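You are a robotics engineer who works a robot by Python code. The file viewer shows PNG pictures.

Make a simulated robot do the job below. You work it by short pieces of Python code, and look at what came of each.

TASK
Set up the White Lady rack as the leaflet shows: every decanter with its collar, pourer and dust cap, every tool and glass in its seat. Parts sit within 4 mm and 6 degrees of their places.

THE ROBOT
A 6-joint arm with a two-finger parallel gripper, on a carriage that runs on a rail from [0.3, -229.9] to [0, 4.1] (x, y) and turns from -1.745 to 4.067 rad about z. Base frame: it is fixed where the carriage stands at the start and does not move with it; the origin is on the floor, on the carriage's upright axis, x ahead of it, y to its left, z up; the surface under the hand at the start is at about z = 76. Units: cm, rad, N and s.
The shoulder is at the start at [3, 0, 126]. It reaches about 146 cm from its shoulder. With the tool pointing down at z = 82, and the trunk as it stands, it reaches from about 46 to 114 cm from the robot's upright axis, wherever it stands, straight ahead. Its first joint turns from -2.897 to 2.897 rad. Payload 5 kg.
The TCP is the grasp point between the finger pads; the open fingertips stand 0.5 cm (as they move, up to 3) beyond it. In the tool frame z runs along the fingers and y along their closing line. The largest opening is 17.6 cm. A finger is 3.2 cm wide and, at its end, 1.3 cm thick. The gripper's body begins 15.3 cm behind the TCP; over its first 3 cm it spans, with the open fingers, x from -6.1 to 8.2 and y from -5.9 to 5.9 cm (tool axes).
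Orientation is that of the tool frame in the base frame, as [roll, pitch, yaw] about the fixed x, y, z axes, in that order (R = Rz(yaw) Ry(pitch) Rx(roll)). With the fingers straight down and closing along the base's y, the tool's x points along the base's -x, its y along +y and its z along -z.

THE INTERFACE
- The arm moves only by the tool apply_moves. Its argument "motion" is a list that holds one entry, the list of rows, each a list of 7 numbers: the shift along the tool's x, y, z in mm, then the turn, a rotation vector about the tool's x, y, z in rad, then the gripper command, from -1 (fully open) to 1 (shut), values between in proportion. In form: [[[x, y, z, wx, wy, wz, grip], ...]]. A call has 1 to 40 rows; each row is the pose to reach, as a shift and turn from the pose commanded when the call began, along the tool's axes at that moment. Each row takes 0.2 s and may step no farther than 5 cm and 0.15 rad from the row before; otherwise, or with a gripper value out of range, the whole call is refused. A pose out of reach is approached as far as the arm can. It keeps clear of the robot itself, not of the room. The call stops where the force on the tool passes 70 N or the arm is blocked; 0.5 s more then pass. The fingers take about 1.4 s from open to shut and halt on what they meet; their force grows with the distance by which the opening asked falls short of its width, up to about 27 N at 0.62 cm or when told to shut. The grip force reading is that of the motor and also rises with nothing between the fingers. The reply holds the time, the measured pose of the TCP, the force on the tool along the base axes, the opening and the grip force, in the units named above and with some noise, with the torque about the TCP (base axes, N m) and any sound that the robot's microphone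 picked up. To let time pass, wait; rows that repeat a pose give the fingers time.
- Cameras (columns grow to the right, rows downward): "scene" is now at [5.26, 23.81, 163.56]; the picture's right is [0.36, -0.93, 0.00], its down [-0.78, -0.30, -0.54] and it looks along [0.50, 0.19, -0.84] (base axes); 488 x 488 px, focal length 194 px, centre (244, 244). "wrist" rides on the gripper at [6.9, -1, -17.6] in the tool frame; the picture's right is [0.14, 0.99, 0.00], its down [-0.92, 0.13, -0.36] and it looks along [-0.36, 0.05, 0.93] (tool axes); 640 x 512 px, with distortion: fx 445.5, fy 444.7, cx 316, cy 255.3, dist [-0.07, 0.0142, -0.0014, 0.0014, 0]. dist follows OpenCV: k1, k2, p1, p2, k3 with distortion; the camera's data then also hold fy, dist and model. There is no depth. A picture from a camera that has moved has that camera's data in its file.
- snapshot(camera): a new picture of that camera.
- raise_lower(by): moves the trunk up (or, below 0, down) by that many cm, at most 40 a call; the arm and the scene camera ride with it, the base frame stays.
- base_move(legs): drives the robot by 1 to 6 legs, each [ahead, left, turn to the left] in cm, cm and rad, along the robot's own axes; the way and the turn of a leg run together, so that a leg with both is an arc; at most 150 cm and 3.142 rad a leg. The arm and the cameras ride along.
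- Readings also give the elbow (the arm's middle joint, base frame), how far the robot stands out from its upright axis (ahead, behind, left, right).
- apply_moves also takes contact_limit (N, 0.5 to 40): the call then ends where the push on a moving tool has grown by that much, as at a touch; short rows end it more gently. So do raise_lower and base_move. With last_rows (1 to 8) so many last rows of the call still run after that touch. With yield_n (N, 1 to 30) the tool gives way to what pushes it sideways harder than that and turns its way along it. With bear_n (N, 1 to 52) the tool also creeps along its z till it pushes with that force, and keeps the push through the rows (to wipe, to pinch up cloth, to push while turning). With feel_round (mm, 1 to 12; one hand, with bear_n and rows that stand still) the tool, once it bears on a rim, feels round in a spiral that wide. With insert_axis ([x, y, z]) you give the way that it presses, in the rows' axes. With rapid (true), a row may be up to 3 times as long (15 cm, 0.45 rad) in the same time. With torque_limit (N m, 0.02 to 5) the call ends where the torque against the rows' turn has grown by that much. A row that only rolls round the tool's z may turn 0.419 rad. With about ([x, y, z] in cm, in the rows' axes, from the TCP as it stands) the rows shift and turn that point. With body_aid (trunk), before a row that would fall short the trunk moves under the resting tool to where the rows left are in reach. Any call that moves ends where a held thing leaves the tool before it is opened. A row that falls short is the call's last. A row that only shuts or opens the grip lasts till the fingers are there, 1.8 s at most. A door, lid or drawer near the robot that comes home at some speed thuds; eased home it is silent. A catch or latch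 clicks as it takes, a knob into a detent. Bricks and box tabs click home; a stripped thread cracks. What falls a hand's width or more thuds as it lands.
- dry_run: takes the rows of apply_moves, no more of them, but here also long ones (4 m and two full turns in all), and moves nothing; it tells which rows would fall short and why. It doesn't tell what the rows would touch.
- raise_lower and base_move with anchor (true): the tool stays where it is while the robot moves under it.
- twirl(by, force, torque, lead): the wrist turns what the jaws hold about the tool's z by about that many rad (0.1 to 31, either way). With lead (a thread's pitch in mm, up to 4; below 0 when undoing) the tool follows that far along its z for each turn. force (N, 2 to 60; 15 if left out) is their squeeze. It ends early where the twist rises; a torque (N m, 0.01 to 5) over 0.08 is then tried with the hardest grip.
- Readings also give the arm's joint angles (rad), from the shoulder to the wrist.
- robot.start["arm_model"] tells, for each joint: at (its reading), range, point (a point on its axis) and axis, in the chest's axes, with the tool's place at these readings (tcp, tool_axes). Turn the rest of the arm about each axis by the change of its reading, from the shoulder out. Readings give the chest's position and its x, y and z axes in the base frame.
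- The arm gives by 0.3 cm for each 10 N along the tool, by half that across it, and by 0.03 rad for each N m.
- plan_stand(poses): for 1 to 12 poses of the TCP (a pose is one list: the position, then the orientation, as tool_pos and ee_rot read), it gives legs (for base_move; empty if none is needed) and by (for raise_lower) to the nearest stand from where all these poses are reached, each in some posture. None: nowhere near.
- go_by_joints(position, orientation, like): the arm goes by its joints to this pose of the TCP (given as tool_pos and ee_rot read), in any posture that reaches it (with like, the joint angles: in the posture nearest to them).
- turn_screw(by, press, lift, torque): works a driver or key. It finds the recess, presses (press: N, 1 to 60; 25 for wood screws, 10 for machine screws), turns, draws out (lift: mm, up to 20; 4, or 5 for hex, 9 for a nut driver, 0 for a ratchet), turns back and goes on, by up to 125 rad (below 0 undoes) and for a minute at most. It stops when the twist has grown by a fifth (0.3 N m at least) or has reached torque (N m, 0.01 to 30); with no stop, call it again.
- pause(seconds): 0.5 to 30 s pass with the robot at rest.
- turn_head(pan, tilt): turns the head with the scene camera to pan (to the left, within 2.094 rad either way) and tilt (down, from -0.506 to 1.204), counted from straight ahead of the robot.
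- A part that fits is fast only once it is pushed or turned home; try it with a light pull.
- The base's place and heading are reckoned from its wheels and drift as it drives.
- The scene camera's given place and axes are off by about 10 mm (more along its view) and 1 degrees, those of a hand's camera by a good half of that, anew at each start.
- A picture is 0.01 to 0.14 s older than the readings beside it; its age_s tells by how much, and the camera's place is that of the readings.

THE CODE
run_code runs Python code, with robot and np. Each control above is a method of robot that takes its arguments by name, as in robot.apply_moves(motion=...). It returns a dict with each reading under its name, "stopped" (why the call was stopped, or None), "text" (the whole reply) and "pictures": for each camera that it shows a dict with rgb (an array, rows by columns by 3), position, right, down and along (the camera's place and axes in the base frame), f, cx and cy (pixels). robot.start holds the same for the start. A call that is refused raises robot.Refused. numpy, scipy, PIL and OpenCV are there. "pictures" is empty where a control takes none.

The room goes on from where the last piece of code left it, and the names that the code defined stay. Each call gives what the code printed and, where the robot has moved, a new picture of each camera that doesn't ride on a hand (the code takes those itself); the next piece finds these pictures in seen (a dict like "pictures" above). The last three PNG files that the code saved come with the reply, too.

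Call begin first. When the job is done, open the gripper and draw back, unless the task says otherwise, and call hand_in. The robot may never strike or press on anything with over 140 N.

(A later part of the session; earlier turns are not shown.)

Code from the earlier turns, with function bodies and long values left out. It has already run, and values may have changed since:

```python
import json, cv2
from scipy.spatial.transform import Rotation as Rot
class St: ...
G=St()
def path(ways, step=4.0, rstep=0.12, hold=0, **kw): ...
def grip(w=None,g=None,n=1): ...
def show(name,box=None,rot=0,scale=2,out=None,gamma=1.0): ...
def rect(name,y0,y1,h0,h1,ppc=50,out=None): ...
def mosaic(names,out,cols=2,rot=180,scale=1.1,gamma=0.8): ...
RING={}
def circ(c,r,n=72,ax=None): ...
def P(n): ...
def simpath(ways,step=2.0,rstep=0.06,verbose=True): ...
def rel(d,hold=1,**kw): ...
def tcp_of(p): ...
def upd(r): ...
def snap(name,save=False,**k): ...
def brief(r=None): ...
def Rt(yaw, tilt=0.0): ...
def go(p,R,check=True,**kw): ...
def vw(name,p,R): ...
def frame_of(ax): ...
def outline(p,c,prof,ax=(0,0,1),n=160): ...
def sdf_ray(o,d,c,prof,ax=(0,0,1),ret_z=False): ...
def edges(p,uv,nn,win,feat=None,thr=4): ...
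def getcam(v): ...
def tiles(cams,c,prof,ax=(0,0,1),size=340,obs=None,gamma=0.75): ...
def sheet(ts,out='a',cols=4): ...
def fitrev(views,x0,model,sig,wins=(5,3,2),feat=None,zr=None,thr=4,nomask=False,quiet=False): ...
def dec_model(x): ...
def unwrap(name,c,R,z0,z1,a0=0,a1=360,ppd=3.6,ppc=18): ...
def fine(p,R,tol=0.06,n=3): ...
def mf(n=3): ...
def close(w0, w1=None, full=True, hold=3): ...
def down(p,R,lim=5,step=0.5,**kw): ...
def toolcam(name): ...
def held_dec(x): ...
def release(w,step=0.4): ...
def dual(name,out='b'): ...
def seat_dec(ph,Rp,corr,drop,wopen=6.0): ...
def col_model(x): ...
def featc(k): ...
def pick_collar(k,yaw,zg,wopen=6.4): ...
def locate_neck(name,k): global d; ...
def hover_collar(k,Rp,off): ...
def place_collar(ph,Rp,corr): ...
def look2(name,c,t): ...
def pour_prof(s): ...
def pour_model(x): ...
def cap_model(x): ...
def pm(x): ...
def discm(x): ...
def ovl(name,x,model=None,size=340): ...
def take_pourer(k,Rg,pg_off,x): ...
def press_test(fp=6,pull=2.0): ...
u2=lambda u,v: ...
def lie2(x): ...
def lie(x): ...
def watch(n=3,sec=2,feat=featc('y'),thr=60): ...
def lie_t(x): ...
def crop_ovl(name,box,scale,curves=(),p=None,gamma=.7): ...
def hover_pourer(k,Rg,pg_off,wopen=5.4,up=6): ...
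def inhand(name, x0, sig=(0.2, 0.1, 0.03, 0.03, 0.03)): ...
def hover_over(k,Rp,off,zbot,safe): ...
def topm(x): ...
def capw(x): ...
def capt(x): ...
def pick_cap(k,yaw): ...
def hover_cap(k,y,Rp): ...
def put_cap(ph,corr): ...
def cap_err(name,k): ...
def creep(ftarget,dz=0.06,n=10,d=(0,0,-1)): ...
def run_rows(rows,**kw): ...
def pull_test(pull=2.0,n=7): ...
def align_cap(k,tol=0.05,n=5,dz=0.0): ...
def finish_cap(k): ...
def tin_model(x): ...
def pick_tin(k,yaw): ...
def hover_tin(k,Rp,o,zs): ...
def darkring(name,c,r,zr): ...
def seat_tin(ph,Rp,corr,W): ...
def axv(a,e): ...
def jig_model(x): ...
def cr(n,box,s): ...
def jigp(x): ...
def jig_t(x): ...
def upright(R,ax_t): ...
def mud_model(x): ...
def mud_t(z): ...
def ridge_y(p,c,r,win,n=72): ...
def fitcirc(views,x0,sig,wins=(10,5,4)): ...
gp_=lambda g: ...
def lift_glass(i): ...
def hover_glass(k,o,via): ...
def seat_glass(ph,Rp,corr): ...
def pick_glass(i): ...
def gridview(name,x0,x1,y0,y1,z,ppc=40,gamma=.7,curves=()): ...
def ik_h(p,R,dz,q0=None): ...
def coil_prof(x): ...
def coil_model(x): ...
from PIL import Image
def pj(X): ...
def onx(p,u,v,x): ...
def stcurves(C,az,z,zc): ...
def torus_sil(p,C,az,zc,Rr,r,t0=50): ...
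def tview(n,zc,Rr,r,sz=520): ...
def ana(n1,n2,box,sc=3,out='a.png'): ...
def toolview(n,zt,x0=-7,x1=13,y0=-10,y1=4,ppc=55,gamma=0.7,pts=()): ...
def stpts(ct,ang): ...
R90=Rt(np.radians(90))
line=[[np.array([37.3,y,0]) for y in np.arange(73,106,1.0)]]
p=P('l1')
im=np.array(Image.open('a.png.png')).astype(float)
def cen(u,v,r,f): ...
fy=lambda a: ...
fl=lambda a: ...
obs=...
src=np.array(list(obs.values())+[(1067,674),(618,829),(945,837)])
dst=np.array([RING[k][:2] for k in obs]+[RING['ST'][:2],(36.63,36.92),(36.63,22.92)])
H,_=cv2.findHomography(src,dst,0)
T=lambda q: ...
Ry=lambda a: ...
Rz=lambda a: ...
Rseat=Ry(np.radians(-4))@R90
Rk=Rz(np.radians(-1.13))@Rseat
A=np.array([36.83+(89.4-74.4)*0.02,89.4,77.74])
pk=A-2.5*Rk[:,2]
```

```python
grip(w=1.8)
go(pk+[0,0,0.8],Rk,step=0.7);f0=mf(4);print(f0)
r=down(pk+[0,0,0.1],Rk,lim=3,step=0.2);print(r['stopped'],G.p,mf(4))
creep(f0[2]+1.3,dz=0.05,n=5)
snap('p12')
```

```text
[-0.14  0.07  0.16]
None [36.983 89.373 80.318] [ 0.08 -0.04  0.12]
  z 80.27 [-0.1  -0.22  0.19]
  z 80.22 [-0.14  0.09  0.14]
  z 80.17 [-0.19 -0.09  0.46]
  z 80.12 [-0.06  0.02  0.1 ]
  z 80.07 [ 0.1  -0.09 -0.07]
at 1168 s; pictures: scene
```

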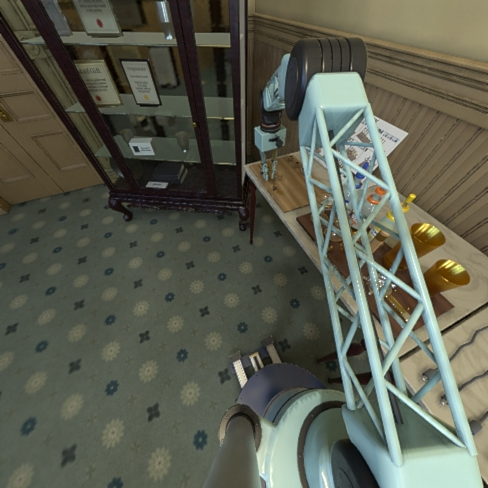

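```python
t=creep(f0[2]+1.2,dz=0.05,n=6);print(t,G.p)
if t: rel([0,0,0.12])
print(mf(4),G.p)
snap('p12')
toolview('p12',2.3,x0=-15,x1=10,y0=-4,y1=4,ppc=45,pts=[(x,0,0) for x in range(-15,10)]).transpose(Image.ROTATE_90).save('a.png')
```

```text
z 80.02 [-0.41 -0.04  0.46]
  z 79.97 [0.13 0.48 2.42]
True [36.983 89.373 79.968]
[0.24 0.09 0.35] [36.963 89.369 80.053]
at 1171 s; pictures: scene, a.png
```

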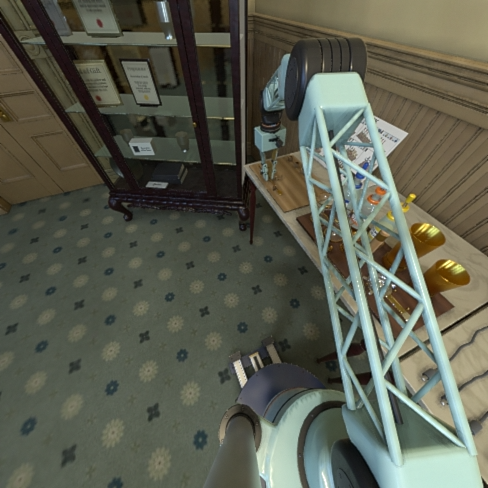

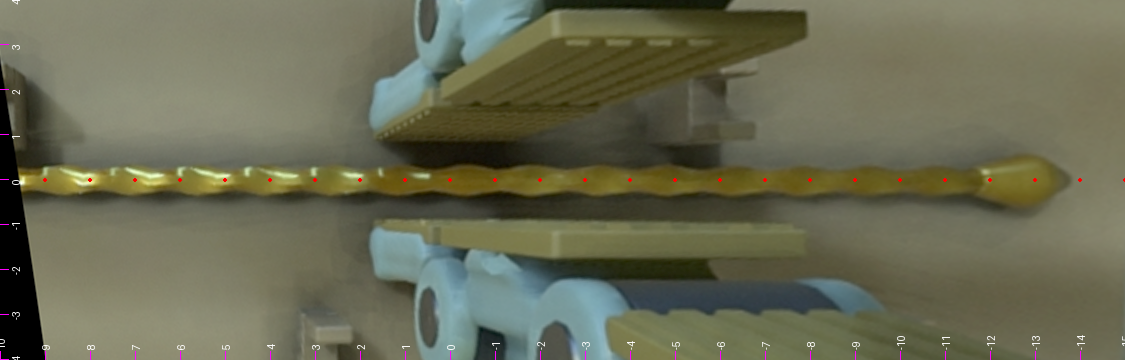

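```python
for w in (1.1,0.7,0.15):
    grip(w=w,n=3);print(w,G.last['grip_width'],G.last['grip_force'],G.last.get('mean force'))
snap('p13');pgs=G.p.copy()
go(pgs+[0,0,0.5],Rk,step=0.15,check=False)
go(pgs+[0.3,0,1.5],Rk,step=0.3,check=False)
print(mf(5),G.last['grip_width'],G.last['grip_force'])
snap('p14')
Image.fromarray(np.vstack([np.array(toolview(n,2.3,x0=-16,x1=10,y0=-3,y1=3,ppc=55,pts=[(x,0,0) for x in range(-15,10)]).transpose(Image.ROTATE_90)) for n in('p12','p13','p14')])).save('a.png')
```

```text
1.1 1.08 0.0 [0.02, -0.21, -0.06]
0.7 0.77 0.2 [0.26, -0.22, -0.16]
0.15 0.6 24.6 [0.01, 0.1, -0.02]
[ 0.15 -0.14 -0.57] 0.6 24.4
at 1177 s; pictures: scene, a.png
```

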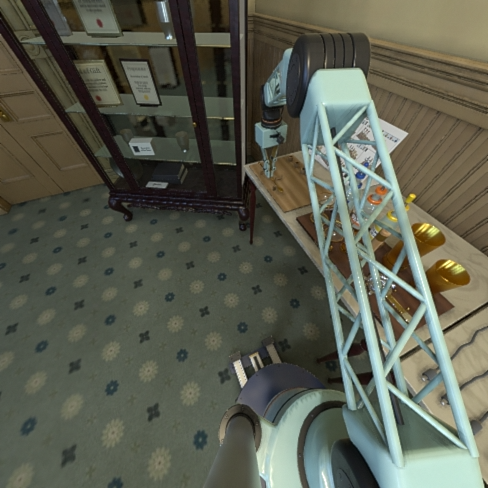

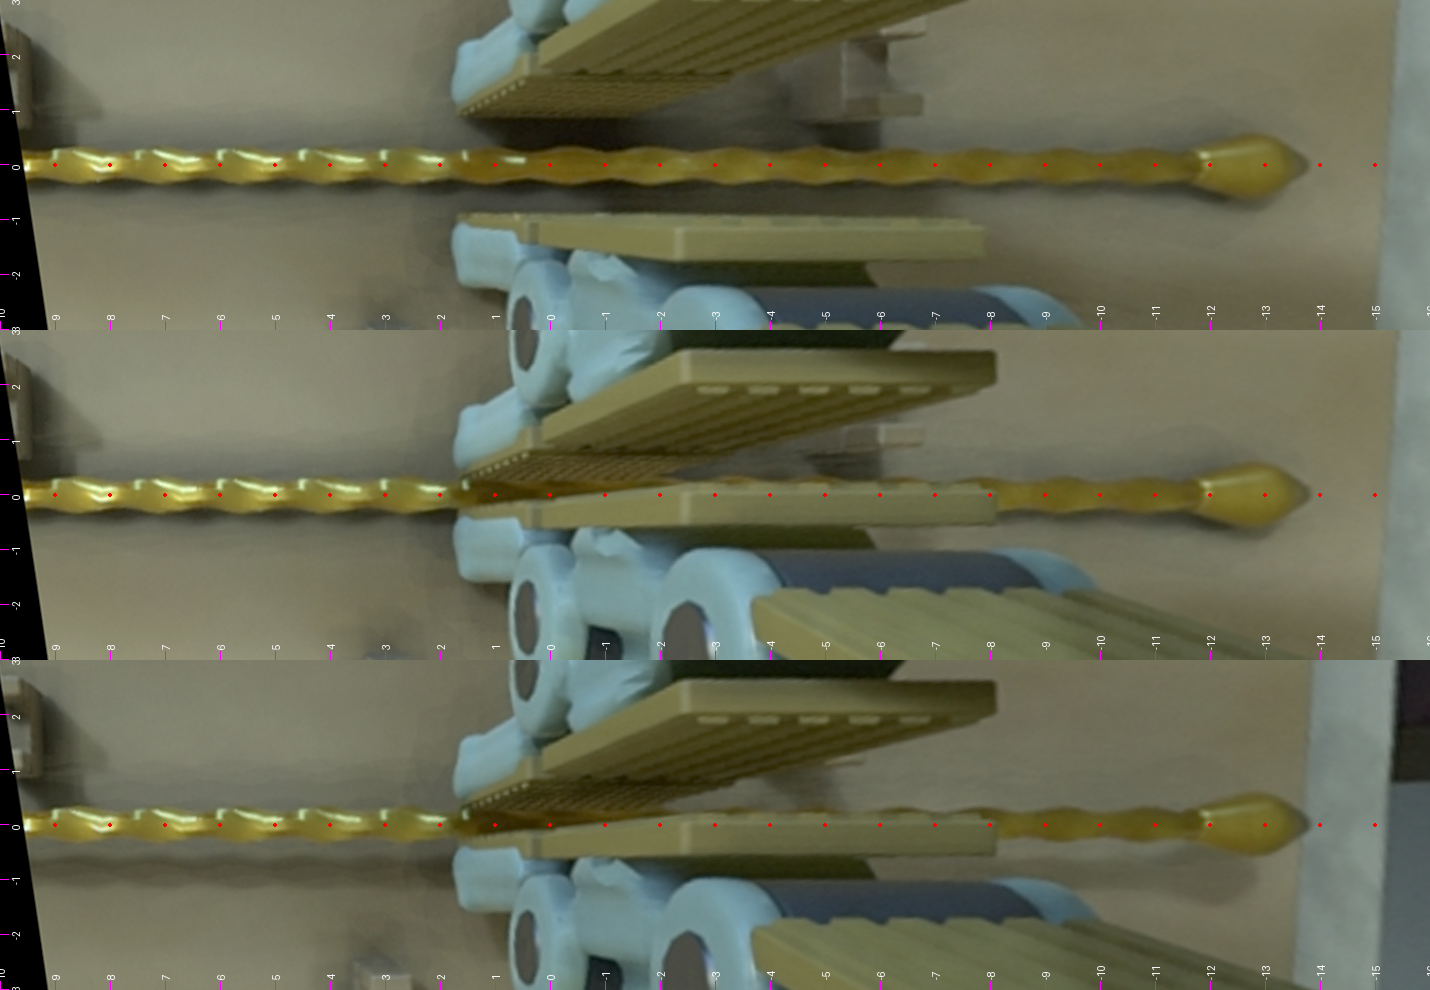

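```python
Rseat2=Rz(np.radians(0.09))@Rseat
pt=np.array([36.47,31.0,81.82])
ways=[([37.0,88,85],Rk),([36.5,76,95],Rseat2),([36.2,50,95],Rseat2),([36.2,31.0,95],Rseat2),(pt+[0,0,4],Rseat2),(pt,Rseat2)]
e=simpath(ways)
path(ways[:1],step=1.0,hold=4);snap('p15');print(G.last['grip_width'],G.last['grip_force'])
d=np.abs(G.pics['p15']['rgb'].astype(float)-G.pics['p14']['rgb']).mean()
if G.last['grip_width']>0.5 and e[0]<0.05 and e[1]<0.3:
    path(ways[1:4],step=1.8,hold=2);brief()
    if not G.last['stopped']:
        go(pt+[0,0,4],Rseat2,step=1.2,hold=2);fine(pt+[0,0,4],Rseat2);brief()
snap('p16');show('p16',scale=1.8,rot=180,gamma=0.8)
```

```text
err 0.00 maxjump 0.06 min|q6| 0.23 end [-0.196  0.494  0.     2.382 -0.243  0.229 -0.433]
0.6 24.5
t 1186.7 p [36.38 30.98 94.93] F [0.4, 0.3, -0.7] T [-0.01, 0.01, -0.03] w 0.6 gf 25.0 q [-0.19, 0.28, 0.0, 2.3, -0.11, 0.52, -0.58] 
   > mean force: [0.06, -0.59, -0.54]
t 1189.3 p [36.47 31.   85.82] F [-0.7, 0.5, -0.1] T [0.02, 0.02, -0.03] w 0.6 gf 24.0 q [-0.19, 0.42, 0.0, 2.36, -0.17, 0.32, -0.52]
at 1189 s; pictures: scene, p16.png
```

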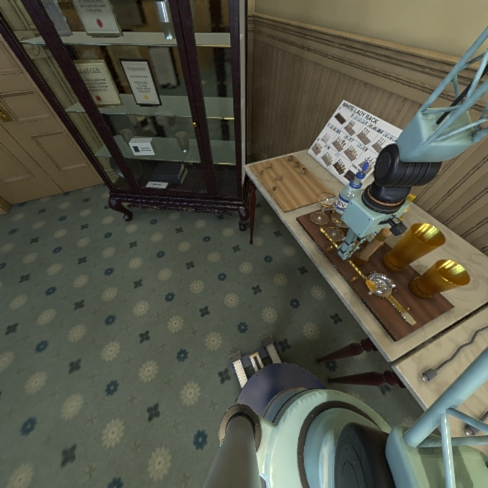

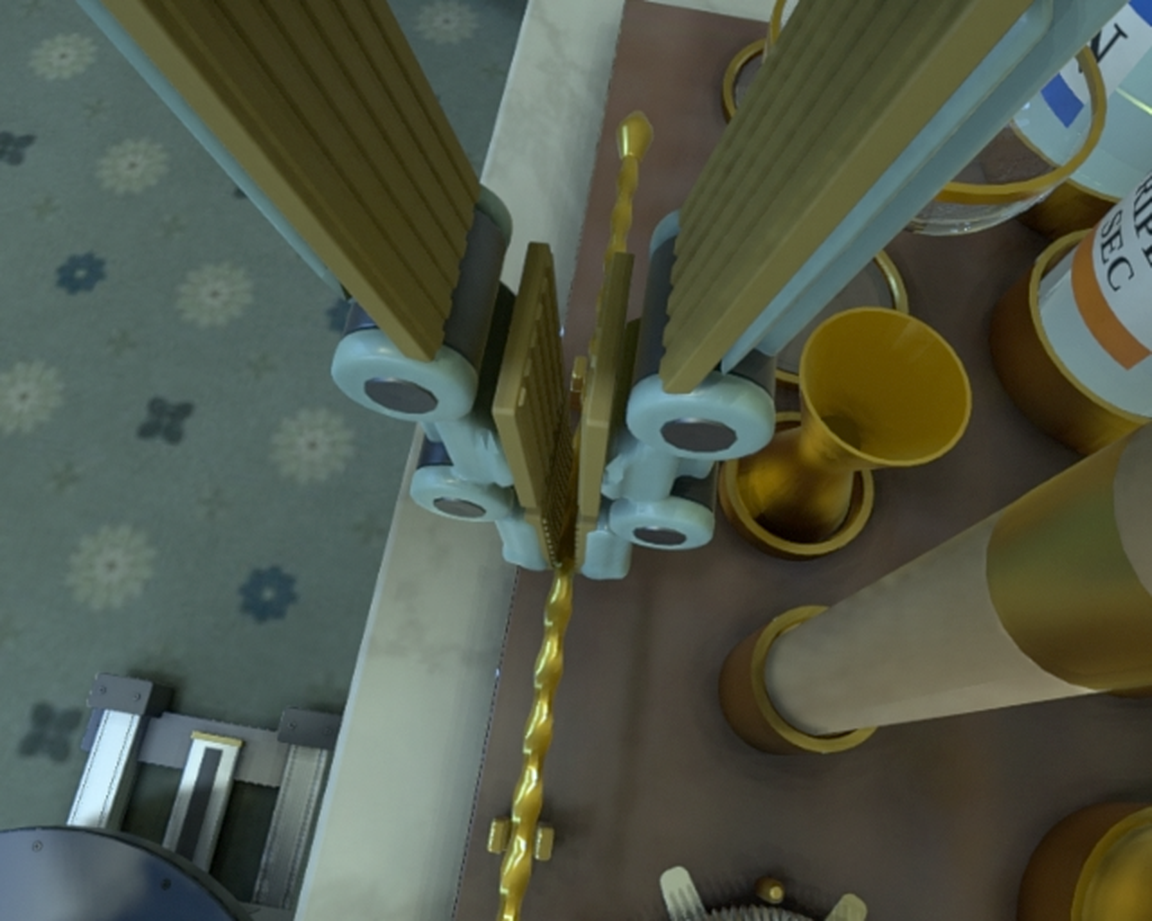

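```python
go(pt+[0,-4,1.6],Rseat2,step=0.8,hold=3);fine(pt+[0,-4,1.6],Rseat2);brief()
snap('p17')
p=P('p17');tp,tR=tcp_of(p);print(tp)
cvs=[[np.array([36.63+dx,y+dy,0]) for dx in(-0.85,-0.45,0.45,0.85) for dy in(-0.4,0.4)] for y in(36.92,22.92)]
ax=[[tp+tR@np.array([x,0,2.3]) for x in range(-14,11)]]
zs=(tp+tR@np.array([0,0,2.3]))[2];print(zs)
a1=np.hstack([gridview('p17',34.6,38.6,y-2.5,y+2.5,80.2,130,0.7,curves=cvs) for y in(36.92,22.92)])
a2=np.hstack([gridview('p17',34.6,38.6,y-2.5,y+2.5,zs,130,0.7,curves=ax) for y in(38.92,22.92)])
Image.fromarray(np.vstack([a1,a2])).save('a.png')
```

```text
t 1191.2 p [36.46 27.01 83.44] F [0.3, 0.6, -1.1] T [0.02, 0.01, 0.0] w 0.6 gf 24.8 q [-0.14, 0.44, 0.0, 2.44, -0.23, 0.22, -0.5] 
   > mean force: [-0.14, 0.02, -0.52]
[36.456 27.012 83.438]
81.1436229385851
at 1191 s; pictures: scene, a.png
```

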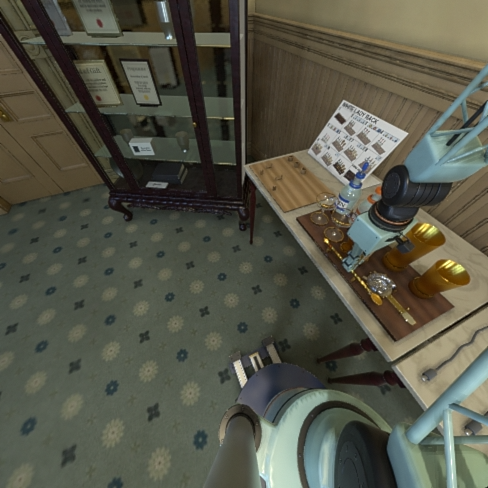

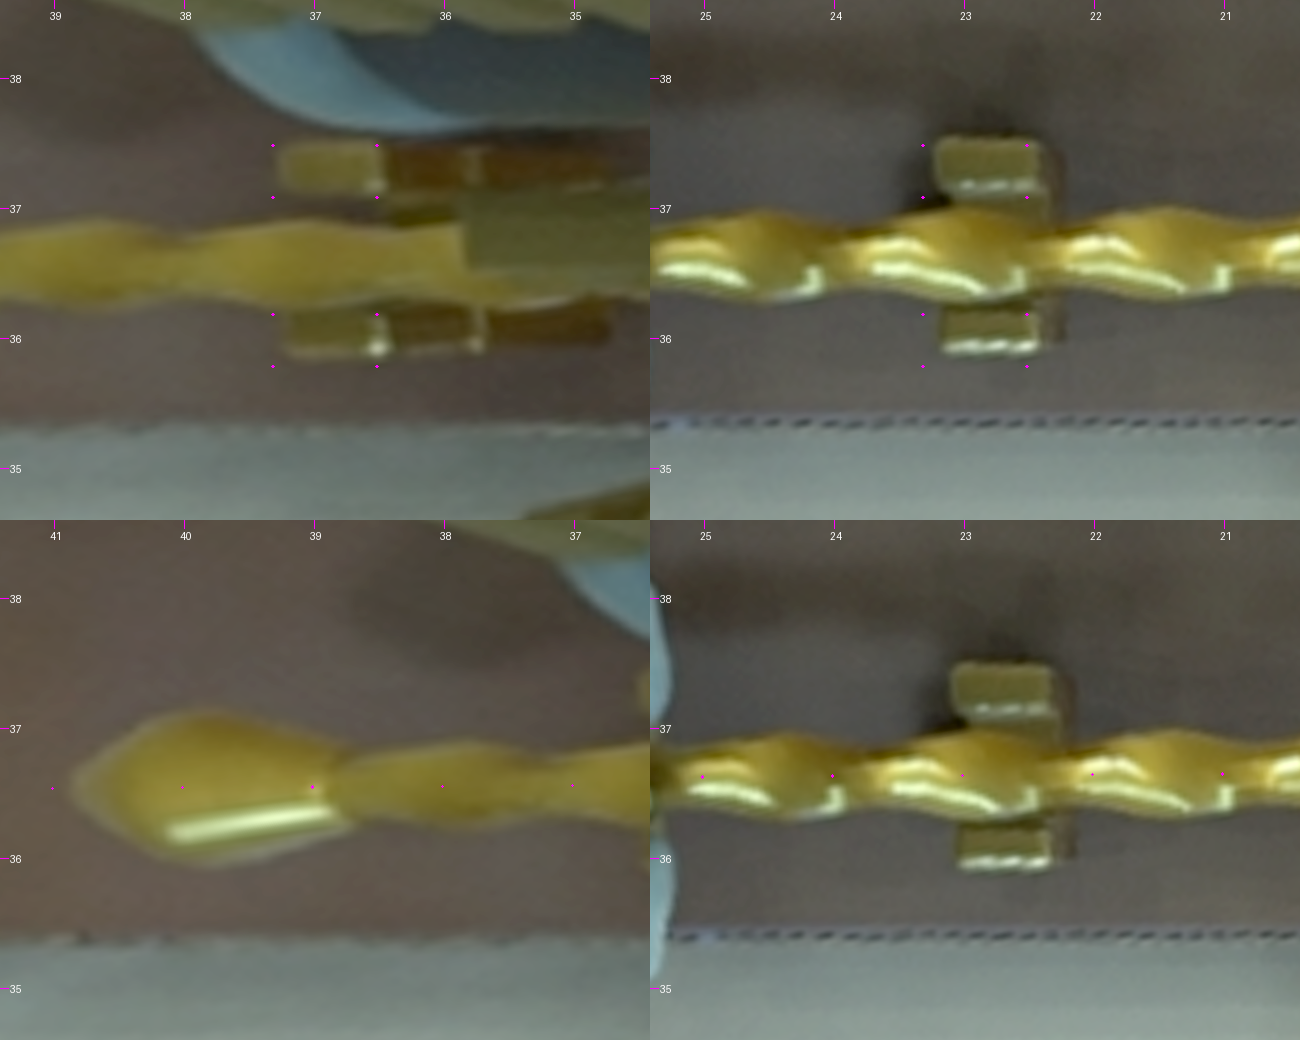

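```python
d=np.array([0.095,30.89-tp[1],0]);print(d)
pt2=G.p+d;pt2[2]=81.82
go(pt2+[0,0,1.5],Rseat2,step=0.8,hold=3,check=False);f0=mf(5);print(G.p,f0)
r=down(pt2+[0,0,0.35],Rseat2,lim=2.5,step=0.2);print(r['stopped'],G.p,mf(5))
snap('p18')
Image.fromarray(np.vstack([np.array(toolview(n,2.3,x0=-16,x1=10,y0=-3,y1=3,ppc=55,pts=[(x,0,0) for x in range(-15,10)]).transpose(Image.ROTATE_90)) for n in('p17','p18')])).save('a.png')
```

```text
[0.095 3.878 0.   ]
[36.537 30.905 83.293] [-0.01  0.28 -0.63]
stopped in row 4: the force on the tool changed by as much as was asked; the commanded pose now lies on the row's line, as far along as the tool got [36.653 30.917 82.902] [-0.06  0.06 -0.4 ]
at 1197 s; pictures: scene, a.png
```

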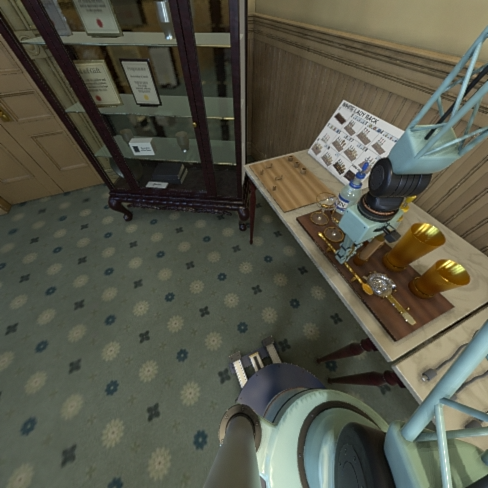

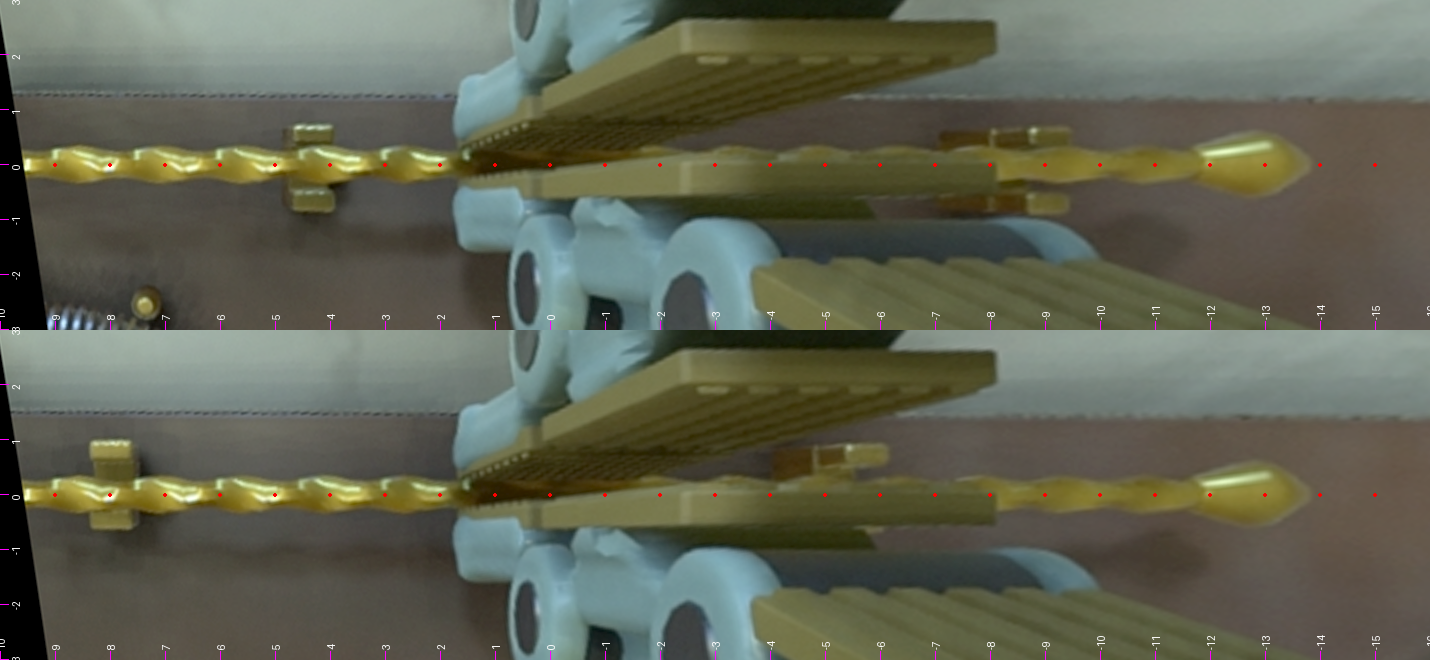

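```python
print(rel([-0.16,0,0.1],hold=4));print(mf(4),G.p)
def spv(ns,out='a.png'):
    Image.fromarray(np.vstack([np.array(toolview(n,z,x0=-15,x1=10,y0=-1.6,y1=1.6,ppc=62,pts=[(x,0,0) for x in range(-15,10)]).transpose(Image.ROTATE_90)) for n,z in ns])).save(out)
snap('p19');spv([('p18',2.7),('p19',2.8)])
```

```text
(array([-0.243,  0.04 ,  0.074]), array([-0.809, -0.141,  0.234]))
[-0.14  0.   -0.39] [36.409 30.958 82.976]
at 1199 s; pictures: scene, a.png
```

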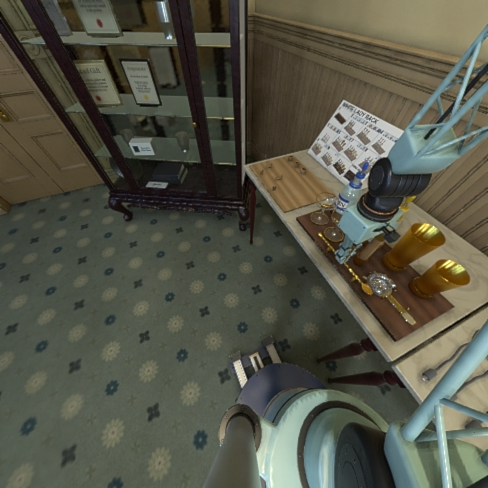

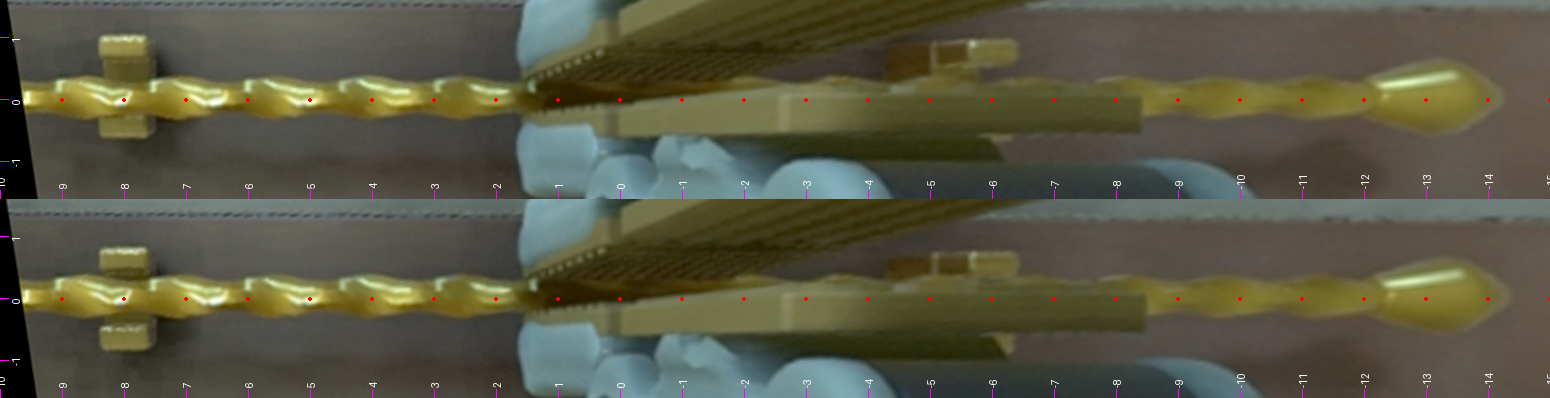

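```python
rel([0.05,0,0],hold=3)
f0=mf(5);print(f0,G.p)
t=creep(f0[2]+1.0,dz=0.12,n=8);print(t,G.p)
snap('p20');spv([('p19',2.8),('p20',1.9)])
```

```text
[-0.08 -0.2  -0.22] [36.459 30.958 82.976]
  z 82.85 [ 0.38  0.15 -0.09]
  z 82.76 [-0.14 -0.11 -0.39]
  z 82.65 [-0.12 -0.04 -0.48]
  z 82.53 [ 0.26 -0.11 -0.37]
  z 82.41 [ 0.07 -0.09 -0.69]
  z 82.29 [-0.1   0.21 -0.82]
  z 82.19 [-0.08  0.16 -0.51]
  z 82.08 [-0.12  0.09 -0.53]
False [36.492 30.918 82.081]
at 1210 s; pictures: scene, a.png
```

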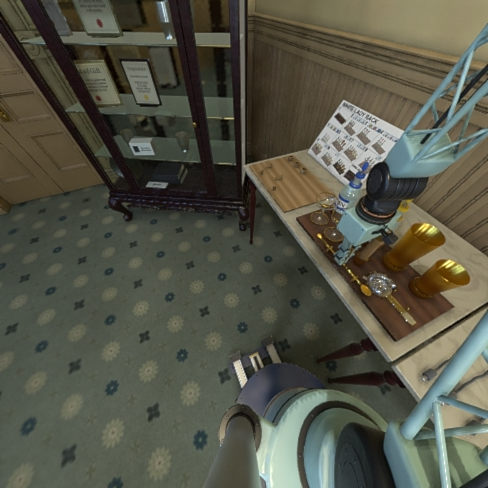

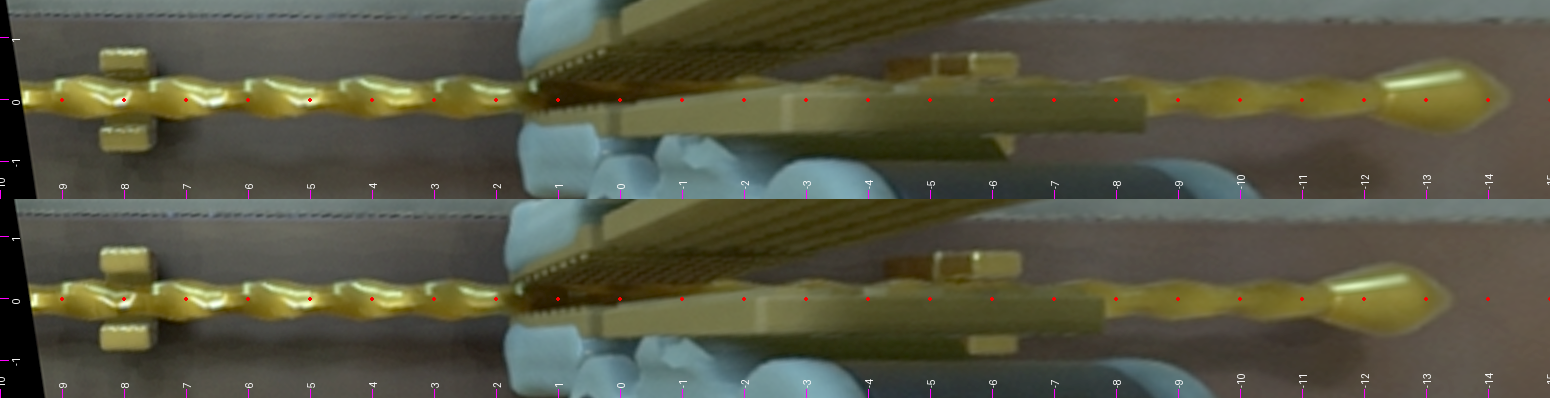

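```python
rel([0,0.07,0],hold=3)
t=creep(0.9,dz=0.06,n=9);print(t,G.p,G.last['wrist_torque'])
snap('p21');spv([('p20',2.3),('p21',2.3)])
```

```text
z 82.02 [-0.08 -0.06 -0.57]
  z 81.96 [-0.1  -0.13  0.62]
  z 81.90 [-0.07 -0.65  0.44]
  z 81.84 [-0.1  -0.23  2.8 ]
True [36.492 30.988 81.841] [-0.06, -0.02, -0.05]
at 1215 s; pictures: scene, a.png
```

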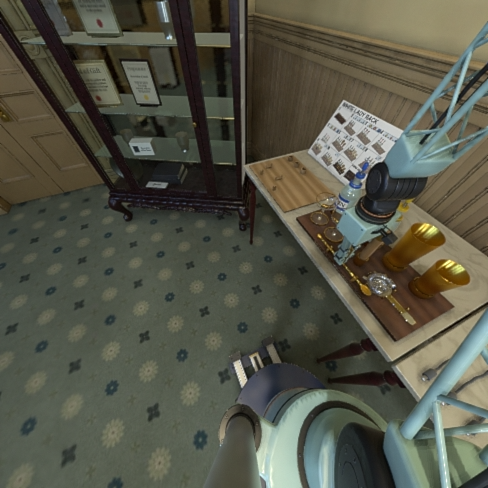

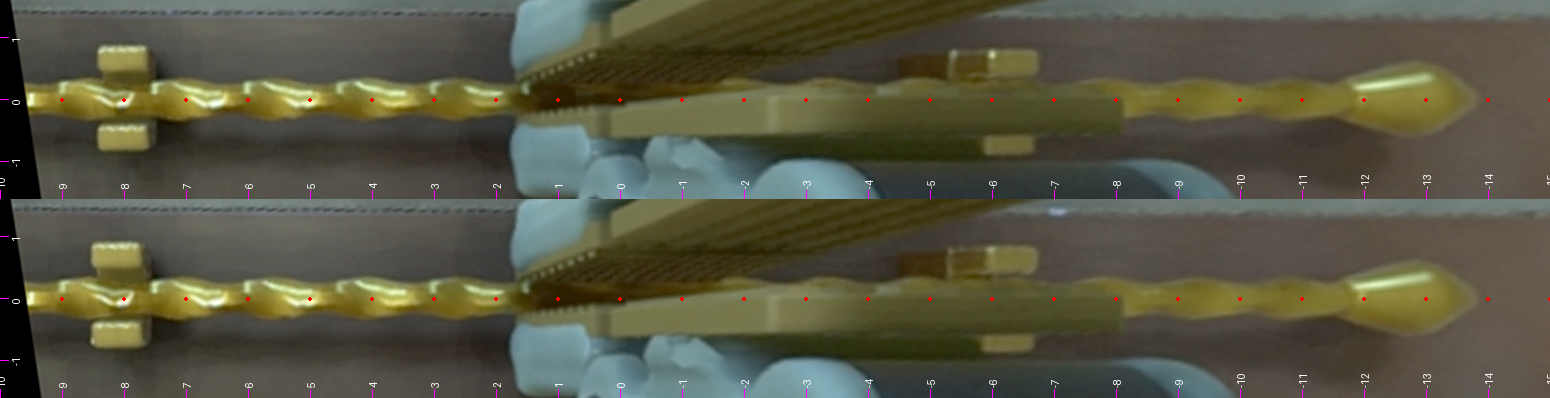

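```python
rel([0,0,0.04],hold=3)
release(1.8);print(G.last['grip_width'],mf(4))
snap('p22')
go(G.p+[-0.1,0,2.5],Rseat2,step=0.5,check=False)
go([35.5,29,92],Rseat2,step=2)
grip(w=7.0)
vw('q1',[35.5,20.5,89],R90)
e,j,Q=simpath([([35.5,36,100],R90)],verbose=False)
vw('q2',[35.5,33,101],R90)
spv([('p21',2.3),('p22',2.3)],'b.png')
line=[[np.array([36.68,y,0]) for y in np.arange(15,47,1.0)]]
Image.fromarray(np.vstack([gridview(n,34.5,39,14.5,46.5,79.55,50,0.75,curves=line) for n in('q1','q2')])).save('a.png')
```

```text
1.77 [ 0.21 -0.06  0.15]
q1 [35.37 20.54 88.98] [-0.02  0.3   0.    2.48  0.    0.35 -0.84]
q2 [ 35.45  32.98 101.01] [-0.2   0.23  0.    2.18 -0.01  0.73 -0.65]
at 1224 s; pictures: scene, b.png, a.png
```

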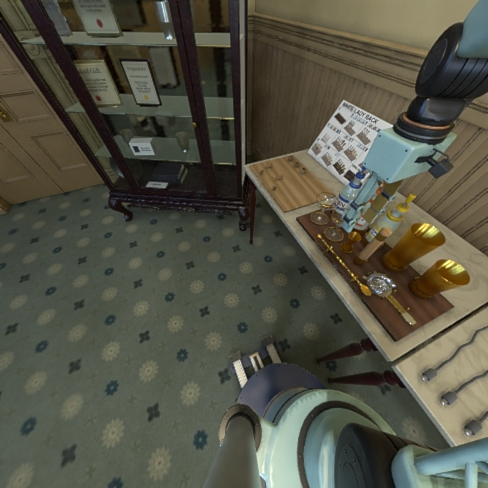

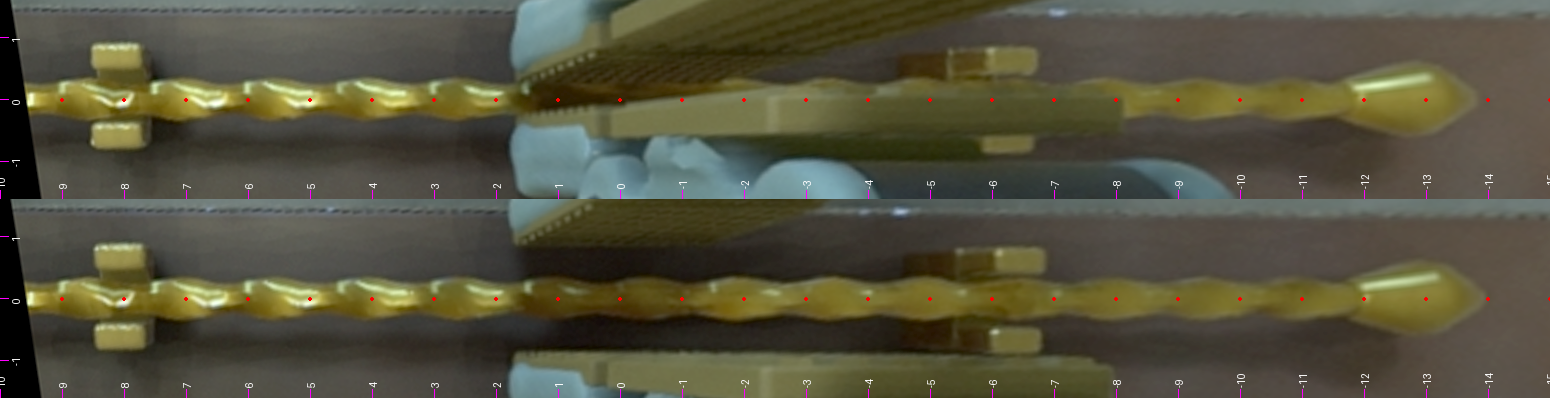

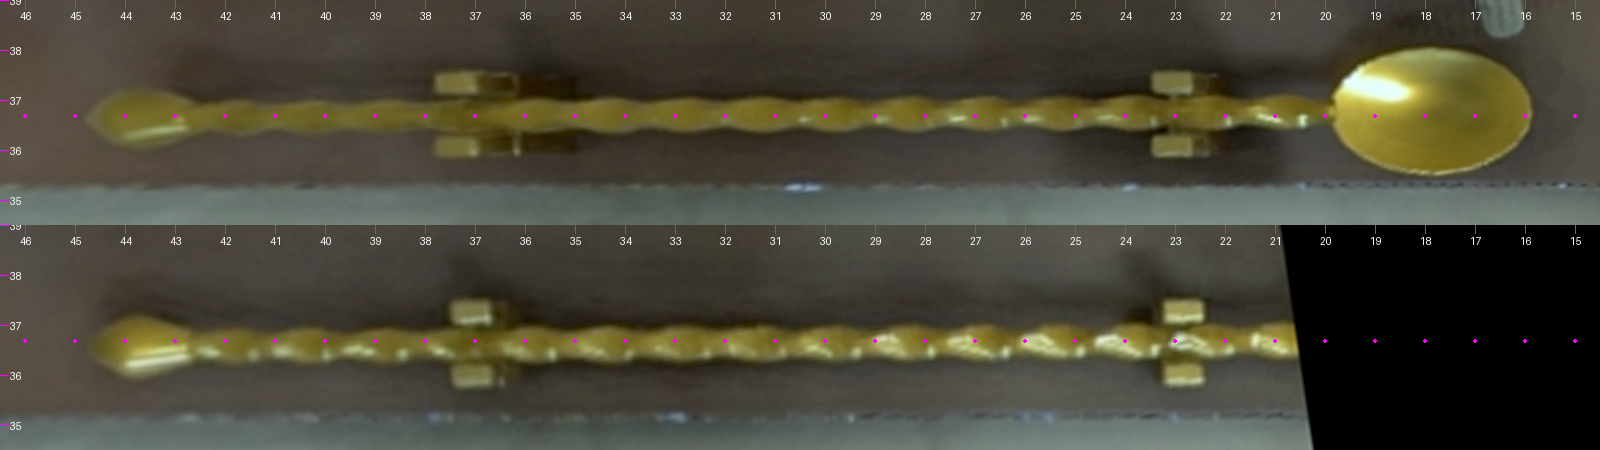

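```python
cands={'q3':([32,30,102],Rt(np.radians(50),np.radians(10))),'q4':([31,27,100],Rt(np.radians(0),np.radians(18))),'q5':([32,42,104],Rt(np.radians(0),np.radians(35))),'q6':([33,33,110],Rt(np.radians(-15),np.radians(30)))}
for k,(p,R) in cands.items():
    e,j,Q=simpath([(p,R)],verbose=False);print(k,round(e,2),round(j,2),Q[-1])
```

```text
q3 0.0 0.08 [-0.225  0.091  0.     2.368 -0.021  0.509  0.078]
q4 0.0 0.1 [-0.396  0.101  0.     2.454 -0.592  0.517  1.611]
q5 0.0 0.13 [-0.66   0.25   0.     2.241 -0.948  0.764  2.112]
q6 0.0 0.1 [-0.56   0.115  0.     2.221 -0.686  0.909  1.99 ]
at 1224 s; pictures: none, as the robot has not moved
```

```python
grip(w=12)
for k in('q3','q4'):
    vw(k,*cands[k])
vw('q5',[30,24,104],Rt(np.radians(0),np.radians(30))) if simpath([([30,24,104],Rt(np.radians(0),np.radians(30)))],verbose=False)[0]<0.05 else None
vw('q6',[30,43,104],Rt(np.radians(-5),np.radians(32)))
mosaic(['q3','q4','q5','q6'],'mm',scale=1.3,gamma=0.75)
line=[circ([36.72,17.87,0],1.26,24)]
Image.fromarray(np.hstack([gridview(n,34.5,39,15,21,79.55,80,0.75,curves=line) for n in('q1','q4','q5')])).save('a.png')
```

```text
q3 [ 32.1   30.02 101.89] [-0.22  0.09  0.    2.37 -0.02  0.5   0.07]
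q4 [ 30.97  27.01 100.06] [-0.39  0.1   0.    2.46 -0.6   0.52  1.61]
q5 [ 29.97  24.01 103.98] [-0.54  0.    0.    2.54 -0.93  0.64  2.02]
q6 [ 30.09  39.34 104.03] [-0.66  0.22  0.    2.26 -0.84  0.78  2.08]
at 1232 s; pictures: scene, mm.png, a.png
```

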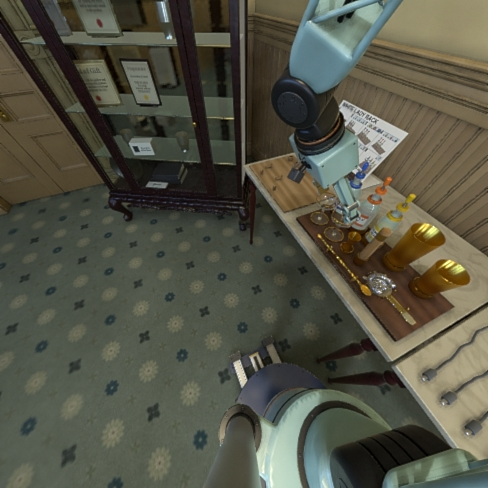

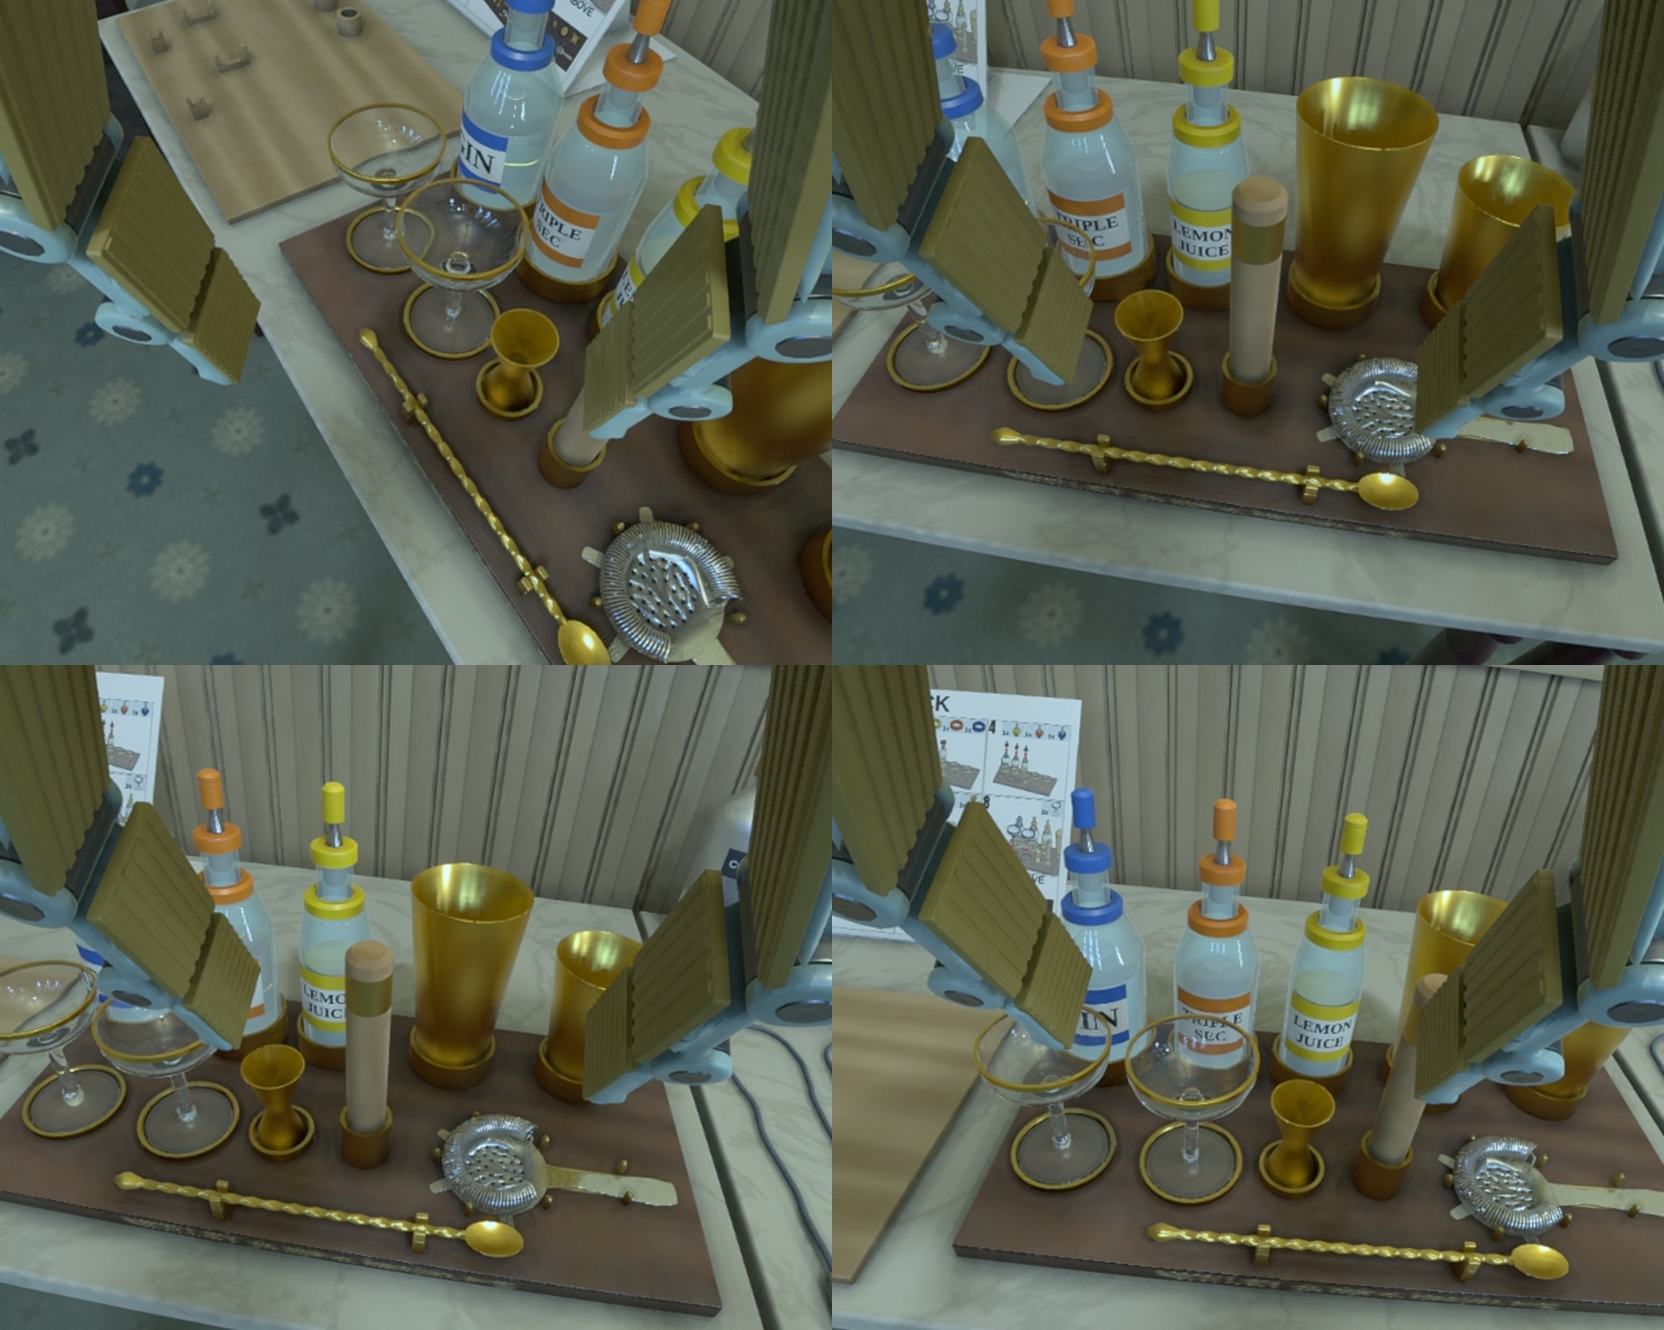

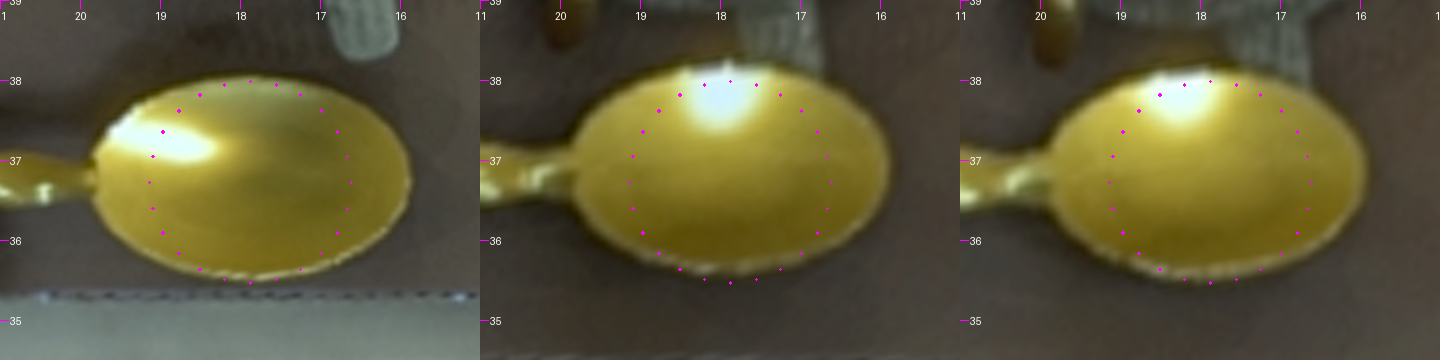

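```python
grip(g=-1,n=3)
Rf=Rt(np.radians(-8),np.radians(38));pf=[29,35,108]
e,j,Q=simpath([(pf,Rf)],verbose=False);print(e,j,Q[-1])
go(pf,Rf,step=2.5,rstep=0.08,hold=3)
upd(robot.pause(seconds=5));brief()
snap('f1')
cv=[]
for k,r,z in[('S1',0.7,102.3),('S2',0.7,102.3),('S3',0.7,102.3),('T1',4.64,95.8),('T2',4.3,91.3),('G1',4.4,89.2),('G2',4.4,89.2),('J',2.2,85.6),('M',1.44,96.3)]:
    cv.append(circ([RING[k][0],RING[k][1],z],r,28 if r>2 else 10))
Image.fromarray(crop_ovl('f1',(0,0,640,512),2.6,curves=cv)).save('a.png')
```

```text
5.105458932535587e-14 0.04851772624417283 [-0.729  0.153  0.     2.3   -0.885  0.92   2.216]
t 1238.3 p [ 30.1   39.37 104.09] F [0.3, -0.8, -0.1] T [0.01, -0.03, 0.01] w 17.55 gf 0.2 q [-0.66, 0.22, 0.0, 2.26, -0.84, 0.78, 2.08] 
   > mean force: [-0.03, 0.0, 0.0]
at 1238 s; pictures: scene, a.png
```

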